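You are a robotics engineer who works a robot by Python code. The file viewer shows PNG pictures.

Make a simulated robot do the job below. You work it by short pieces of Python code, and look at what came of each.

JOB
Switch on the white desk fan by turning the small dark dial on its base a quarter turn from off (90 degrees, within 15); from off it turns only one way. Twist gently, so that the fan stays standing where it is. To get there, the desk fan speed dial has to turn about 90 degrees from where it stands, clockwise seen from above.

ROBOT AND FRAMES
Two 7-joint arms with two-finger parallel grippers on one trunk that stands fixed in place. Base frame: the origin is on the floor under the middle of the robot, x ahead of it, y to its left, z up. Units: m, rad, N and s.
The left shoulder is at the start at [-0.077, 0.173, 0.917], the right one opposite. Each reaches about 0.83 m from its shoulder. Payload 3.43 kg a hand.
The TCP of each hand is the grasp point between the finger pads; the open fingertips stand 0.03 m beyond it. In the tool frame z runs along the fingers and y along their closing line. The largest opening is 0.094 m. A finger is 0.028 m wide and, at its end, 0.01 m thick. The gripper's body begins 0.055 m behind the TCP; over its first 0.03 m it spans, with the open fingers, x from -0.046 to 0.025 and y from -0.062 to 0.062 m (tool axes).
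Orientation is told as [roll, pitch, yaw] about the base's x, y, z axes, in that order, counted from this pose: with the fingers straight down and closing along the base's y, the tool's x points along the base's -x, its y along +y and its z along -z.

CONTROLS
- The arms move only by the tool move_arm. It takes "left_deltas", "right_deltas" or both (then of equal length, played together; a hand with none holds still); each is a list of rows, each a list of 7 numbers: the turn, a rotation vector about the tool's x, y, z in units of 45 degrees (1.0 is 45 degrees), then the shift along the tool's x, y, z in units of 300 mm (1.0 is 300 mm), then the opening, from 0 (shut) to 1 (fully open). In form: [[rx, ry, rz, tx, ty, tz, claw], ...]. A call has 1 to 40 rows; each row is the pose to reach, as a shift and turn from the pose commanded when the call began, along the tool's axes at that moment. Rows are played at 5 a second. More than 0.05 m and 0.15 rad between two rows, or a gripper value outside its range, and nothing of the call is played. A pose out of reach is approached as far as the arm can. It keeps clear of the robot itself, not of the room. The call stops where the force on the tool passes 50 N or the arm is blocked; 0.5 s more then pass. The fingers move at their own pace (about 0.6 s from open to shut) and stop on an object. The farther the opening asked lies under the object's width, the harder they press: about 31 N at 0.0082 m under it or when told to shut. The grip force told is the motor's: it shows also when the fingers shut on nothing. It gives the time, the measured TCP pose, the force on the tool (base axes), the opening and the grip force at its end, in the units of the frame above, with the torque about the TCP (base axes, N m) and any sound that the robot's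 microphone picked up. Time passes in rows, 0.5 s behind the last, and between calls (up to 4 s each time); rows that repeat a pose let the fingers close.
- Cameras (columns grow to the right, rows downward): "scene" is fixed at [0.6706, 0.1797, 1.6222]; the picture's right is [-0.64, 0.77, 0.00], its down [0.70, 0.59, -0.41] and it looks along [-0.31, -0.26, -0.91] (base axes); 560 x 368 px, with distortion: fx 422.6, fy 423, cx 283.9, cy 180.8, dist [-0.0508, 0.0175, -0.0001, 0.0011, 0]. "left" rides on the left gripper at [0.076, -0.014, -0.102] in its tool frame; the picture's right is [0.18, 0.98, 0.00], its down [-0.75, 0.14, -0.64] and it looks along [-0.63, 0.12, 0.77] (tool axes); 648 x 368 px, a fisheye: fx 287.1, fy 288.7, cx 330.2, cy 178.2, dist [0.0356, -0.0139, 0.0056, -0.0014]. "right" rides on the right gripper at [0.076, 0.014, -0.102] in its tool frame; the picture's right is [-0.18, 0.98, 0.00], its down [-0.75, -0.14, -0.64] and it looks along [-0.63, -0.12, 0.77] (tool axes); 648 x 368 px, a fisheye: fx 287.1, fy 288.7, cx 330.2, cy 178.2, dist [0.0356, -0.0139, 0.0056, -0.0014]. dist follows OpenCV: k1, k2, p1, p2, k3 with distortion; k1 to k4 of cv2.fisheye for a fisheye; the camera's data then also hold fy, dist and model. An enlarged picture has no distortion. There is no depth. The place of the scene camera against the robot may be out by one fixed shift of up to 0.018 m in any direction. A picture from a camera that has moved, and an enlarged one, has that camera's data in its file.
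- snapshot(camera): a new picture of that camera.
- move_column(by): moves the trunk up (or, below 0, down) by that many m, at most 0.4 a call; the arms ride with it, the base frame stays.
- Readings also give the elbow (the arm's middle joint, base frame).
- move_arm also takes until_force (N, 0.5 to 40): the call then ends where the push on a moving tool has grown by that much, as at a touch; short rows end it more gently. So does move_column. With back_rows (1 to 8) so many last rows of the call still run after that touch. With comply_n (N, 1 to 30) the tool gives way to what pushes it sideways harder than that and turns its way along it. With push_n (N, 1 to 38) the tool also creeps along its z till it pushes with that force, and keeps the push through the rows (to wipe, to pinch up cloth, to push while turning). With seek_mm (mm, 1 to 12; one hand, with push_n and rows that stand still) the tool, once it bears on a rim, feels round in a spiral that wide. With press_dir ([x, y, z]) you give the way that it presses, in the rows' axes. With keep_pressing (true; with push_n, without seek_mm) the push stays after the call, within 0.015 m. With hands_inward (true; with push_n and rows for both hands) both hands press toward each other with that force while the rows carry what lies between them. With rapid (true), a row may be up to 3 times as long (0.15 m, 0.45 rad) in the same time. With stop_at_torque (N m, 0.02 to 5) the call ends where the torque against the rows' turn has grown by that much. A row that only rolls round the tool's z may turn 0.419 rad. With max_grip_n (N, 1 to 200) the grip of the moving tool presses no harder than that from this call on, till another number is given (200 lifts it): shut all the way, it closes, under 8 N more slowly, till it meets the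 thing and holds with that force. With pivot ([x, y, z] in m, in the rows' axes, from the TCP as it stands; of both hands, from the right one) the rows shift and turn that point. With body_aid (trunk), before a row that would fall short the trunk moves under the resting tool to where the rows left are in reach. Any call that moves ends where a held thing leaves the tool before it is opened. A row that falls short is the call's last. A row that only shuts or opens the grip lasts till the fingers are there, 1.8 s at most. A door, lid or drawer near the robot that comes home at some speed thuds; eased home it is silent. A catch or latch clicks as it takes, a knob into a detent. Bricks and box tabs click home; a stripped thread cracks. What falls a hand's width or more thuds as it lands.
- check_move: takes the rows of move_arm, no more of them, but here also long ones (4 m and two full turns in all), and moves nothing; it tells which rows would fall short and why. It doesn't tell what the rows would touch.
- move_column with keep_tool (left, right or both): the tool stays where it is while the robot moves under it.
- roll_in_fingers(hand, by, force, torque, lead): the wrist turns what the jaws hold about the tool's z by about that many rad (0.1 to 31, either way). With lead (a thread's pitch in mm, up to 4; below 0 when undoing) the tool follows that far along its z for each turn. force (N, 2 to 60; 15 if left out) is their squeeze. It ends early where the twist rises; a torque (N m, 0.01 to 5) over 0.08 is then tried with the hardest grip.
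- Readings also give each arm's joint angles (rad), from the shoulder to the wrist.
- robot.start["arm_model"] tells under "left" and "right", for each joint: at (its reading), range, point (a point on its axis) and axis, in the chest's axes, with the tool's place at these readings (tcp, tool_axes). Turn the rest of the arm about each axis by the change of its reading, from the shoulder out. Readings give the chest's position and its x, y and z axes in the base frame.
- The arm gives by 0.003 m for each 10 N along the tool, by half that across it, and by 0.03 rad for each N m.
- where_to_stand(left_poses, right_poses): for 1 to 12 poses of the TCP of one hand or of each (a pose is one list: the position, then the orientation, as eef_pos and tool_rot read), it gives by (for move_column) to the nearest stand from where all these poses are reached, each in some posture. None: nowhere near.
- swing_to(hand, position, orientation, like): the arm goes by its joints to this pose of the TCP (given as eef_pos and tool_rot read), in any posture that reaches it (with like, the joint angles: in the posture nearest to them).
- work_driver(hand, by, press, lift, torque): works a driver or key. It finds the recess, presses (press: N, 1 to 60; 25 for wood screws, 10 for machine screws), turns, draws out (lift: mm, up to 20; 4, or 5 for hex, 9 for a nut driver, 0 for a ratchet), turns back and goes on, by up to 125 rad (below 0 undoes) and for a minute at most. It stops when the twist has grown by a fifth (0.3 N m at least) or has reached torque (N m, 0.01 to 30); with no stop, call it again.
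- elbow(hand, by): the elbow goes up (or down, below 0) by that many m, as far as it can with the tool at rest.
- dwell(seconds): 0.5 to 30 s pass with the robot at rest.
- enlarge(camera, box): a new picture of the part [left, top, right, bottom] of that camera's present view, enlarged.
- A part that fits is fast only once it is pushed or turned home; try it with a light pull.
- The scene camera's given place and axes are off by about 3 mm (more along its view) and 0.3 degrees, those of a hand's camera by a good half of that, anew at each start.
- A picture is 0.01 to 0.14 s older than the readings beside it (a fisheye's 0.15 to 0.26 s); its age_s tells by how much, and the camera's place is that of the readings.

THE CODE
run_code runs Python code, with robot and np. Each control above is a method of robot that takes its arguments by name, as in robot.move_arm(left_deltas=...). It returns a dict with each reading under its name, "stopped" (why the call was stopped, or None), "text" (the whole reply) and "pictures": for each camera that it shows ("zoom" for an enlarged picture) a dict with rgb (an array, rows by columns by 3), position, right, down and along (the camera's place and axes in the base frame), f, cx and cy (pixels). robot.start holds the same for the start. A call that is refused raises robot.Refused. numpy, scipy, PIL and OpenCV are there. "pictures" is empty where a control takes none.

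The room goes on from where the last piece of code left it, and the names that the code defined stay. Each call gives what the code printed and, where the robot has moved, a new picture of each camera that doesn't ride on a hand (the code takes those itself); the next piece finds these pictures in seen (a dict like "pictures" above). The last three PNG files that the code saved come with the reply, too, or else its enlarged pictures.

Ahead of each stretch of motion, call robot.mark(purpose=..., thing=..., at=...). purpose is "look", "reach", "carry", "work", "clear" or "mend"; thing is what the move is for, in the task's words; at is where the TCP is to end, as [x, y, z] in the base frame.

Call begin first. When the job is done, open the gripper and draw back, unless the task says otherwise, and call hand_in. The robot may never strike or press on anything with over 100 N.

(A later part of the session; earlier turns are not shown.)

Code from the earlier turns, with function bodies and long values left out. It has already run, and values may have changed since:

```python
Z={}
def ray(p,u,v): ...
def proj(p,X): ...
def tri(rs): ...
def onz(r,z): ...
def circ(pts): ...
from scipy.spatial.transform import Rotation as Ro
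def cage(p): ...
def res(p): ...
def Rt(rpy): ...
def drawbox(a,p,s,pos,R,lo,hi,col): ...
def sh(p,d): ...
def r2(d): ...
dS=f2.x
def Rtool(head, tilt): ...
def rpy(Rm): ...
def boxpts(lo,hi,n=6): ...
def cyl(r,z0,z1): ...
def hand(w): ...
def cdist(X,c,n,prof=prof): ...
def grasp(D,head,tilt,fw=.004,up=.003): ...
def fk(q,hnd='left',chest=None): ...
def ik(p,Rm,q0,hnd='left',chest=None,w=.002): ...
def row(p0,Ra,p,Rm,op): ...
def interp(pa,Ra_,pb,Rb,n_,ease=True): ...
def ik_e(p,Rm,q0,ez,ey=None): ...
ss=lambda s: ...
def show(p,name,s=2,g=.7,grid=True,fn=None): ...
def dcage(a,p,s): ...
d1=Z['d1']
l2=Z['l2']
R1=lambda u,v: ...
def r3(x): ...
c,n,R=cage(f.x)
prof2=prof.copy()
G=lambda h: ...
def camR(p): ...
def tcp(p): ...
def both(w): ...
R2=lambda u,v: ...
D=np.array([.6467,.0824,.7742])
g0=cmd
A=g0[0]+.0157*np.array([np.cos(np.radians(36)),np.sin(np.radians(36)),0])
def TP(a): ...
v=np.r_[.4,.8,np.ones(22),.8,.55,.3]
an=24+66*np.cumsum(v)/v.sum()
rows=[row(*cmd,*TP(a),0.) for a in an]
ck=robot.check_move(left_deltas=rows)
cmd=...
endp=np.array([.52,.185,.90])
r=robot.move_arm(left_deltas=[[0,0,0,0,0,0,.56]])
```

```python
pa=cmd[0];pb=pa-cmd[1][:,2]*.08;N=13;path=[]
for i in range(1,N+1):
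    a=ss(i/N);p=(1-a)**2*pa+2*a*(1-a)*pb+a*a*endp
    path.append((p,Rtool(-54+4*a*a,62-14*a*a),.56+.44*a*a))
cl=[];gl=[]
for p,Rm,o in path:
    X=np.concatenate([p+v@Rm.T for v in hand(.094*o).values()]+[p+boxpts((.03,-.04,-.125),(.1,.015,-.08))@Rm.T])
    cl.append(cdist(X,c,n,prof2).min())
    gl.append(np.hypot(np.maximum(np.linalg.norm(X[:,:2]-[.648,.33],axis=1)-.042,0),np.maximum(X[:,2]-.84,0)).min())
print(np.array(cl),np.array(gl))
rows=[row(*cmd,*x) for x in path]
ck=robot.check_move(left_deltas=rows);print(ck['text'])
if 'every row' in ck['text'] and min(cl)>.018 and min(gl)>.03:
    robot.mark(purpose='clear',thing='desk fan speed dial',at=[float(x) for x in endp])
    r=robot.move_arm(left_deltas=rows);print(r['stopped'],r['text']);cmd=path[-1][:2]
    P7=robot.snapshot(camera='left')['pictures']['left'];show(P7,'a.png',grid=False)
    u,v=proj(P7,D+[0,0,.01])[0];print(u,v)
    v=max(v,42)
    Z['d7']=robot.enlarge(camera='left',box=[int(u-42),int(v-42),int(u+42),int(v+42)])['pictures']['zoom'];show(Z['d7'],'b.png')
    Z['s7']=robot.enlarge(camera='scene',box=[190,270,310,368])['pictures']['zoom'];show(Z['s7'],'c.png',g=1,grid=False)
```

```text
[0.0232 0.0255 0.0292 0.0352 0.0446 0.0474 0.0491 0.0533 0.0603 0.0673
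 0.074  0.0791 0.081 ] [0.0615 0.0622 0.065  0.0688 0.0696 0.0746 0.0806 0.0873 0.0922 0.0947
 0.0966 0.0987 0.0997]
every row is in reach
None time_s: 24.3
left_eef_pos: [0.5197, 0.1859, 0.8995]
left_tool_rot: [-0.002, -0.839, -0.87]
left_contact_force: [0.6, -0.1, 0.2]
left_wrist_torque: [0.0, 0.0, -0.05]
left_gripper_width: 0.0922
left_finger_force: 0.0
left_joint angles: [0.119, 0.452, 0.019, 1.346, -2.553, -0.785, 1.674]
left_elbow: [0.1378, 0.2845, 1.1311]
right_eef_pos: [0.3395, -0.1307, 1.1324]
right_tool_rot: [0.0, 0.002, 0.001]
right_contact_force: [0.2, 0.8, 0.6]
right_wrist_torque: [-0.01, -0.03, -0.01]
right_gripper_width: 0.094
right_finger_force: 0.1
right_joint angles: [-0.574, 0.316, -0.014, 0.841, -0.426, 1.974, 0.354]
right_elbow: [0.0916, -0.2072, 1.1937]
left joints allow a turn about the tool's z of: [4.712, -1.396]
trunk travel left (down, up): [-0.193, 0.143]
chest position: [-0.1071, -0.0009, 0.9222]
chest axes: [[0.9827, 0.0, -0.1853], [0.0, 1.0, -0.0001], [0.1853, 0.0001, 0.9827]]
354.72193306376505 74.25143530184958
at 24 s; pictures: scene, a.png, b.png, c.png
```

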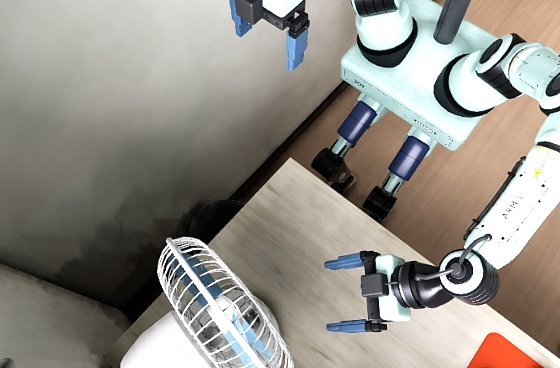

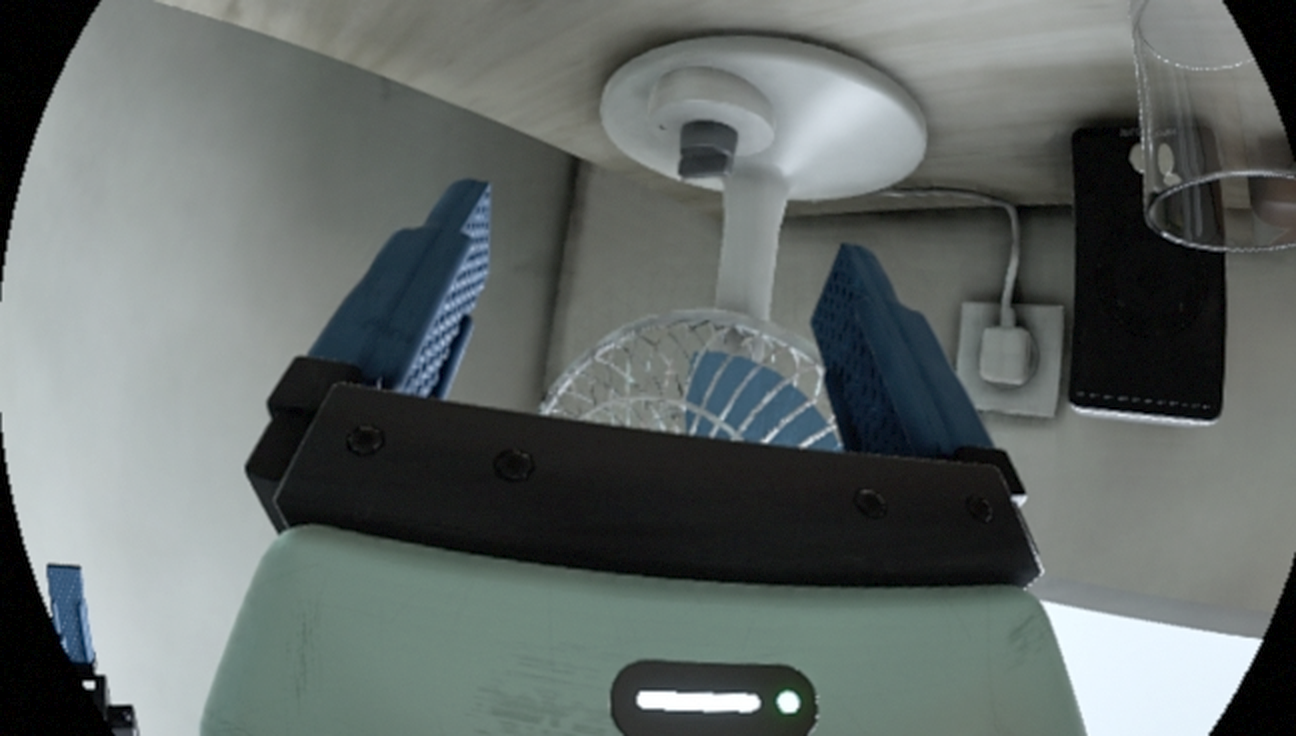

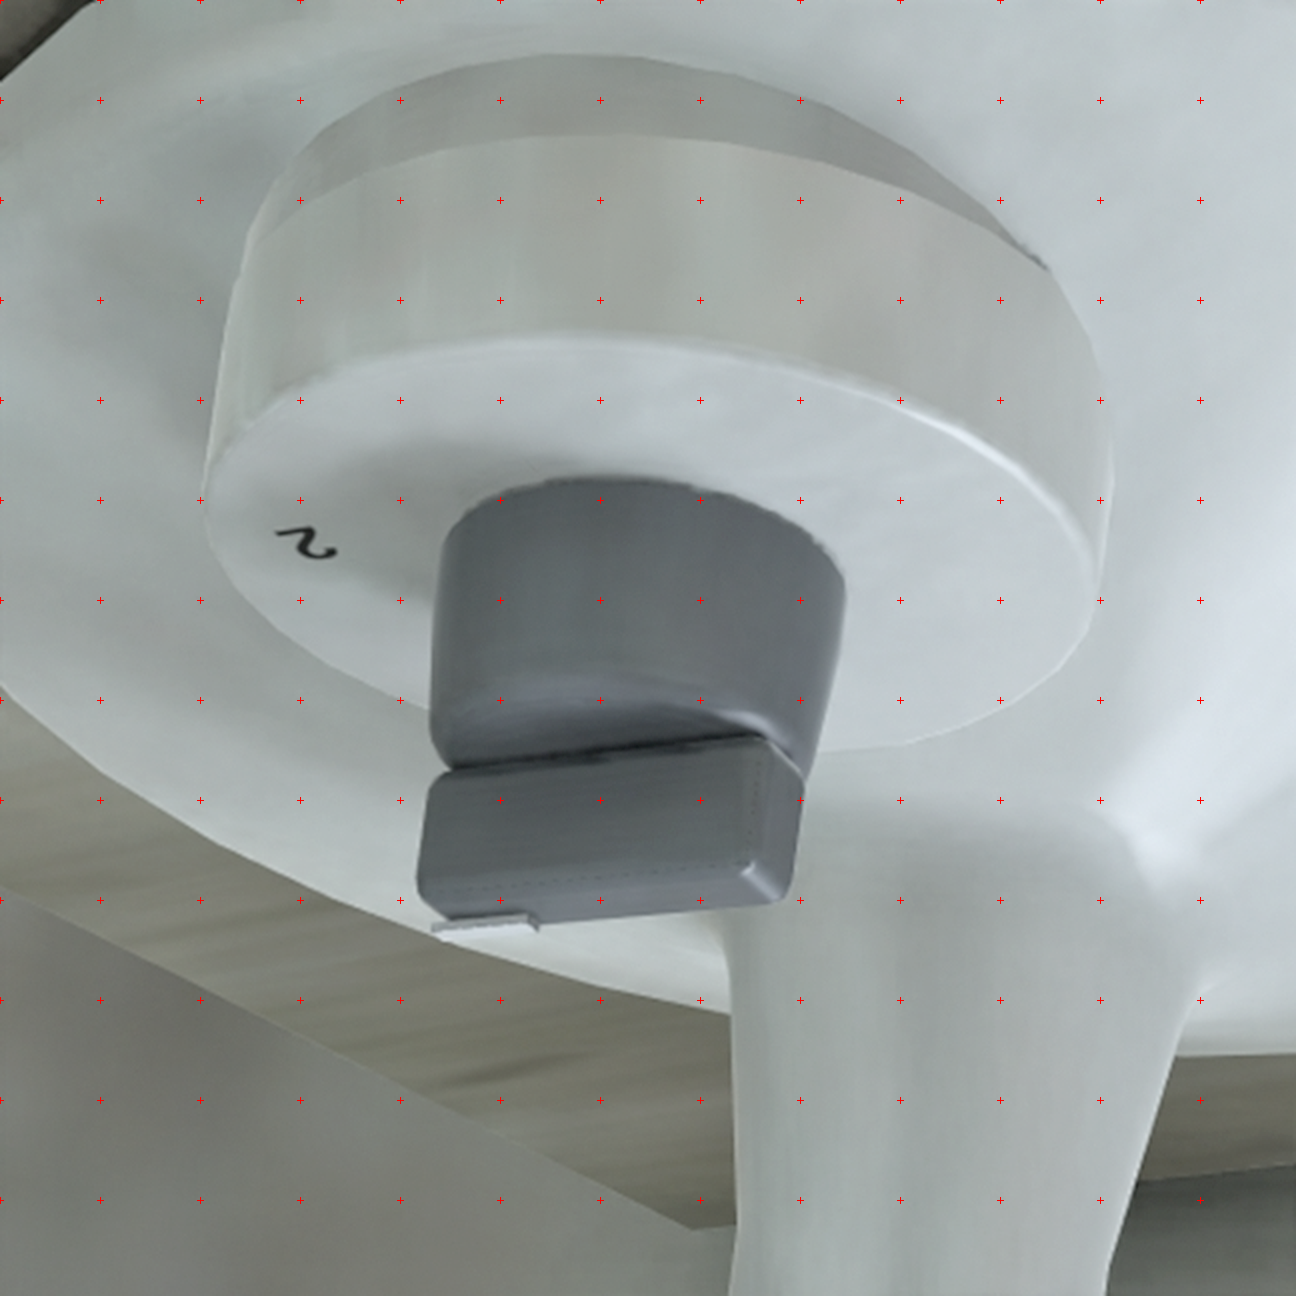

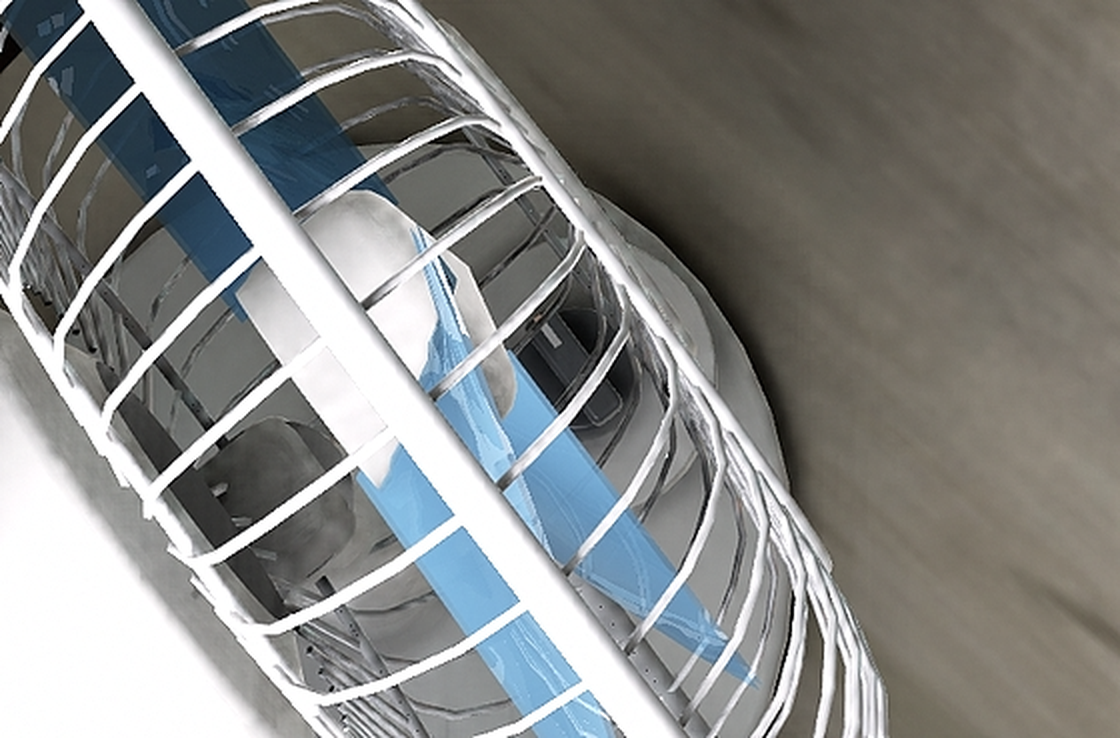

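```python
def ang(p,a,b,z):
    d=onz(ray(p,*b),z)-onz(ray(p,*a),z);return np.degrees(np.arctan2(d[1],d[0]))
print('before',ang(l2,(325,336),(299,414),.80),ang(d1,(740/2,928/2),(420/2,925/2),.789))
print('after',ang(Z['d7'],(755/2,735/2),(455/2,769/2),.789),ang(sh(Z['s7'],dS),(608/2,418/2),(549/2,328/2),.80))
```

```text
before -11.207877918965819 -7.672567975589624
after -100.80070878669457 -104.42363277904137
at 24 s; pictures: none, as the robot has not moved
```

Request:
hand_in()

```text
Handed in.
```

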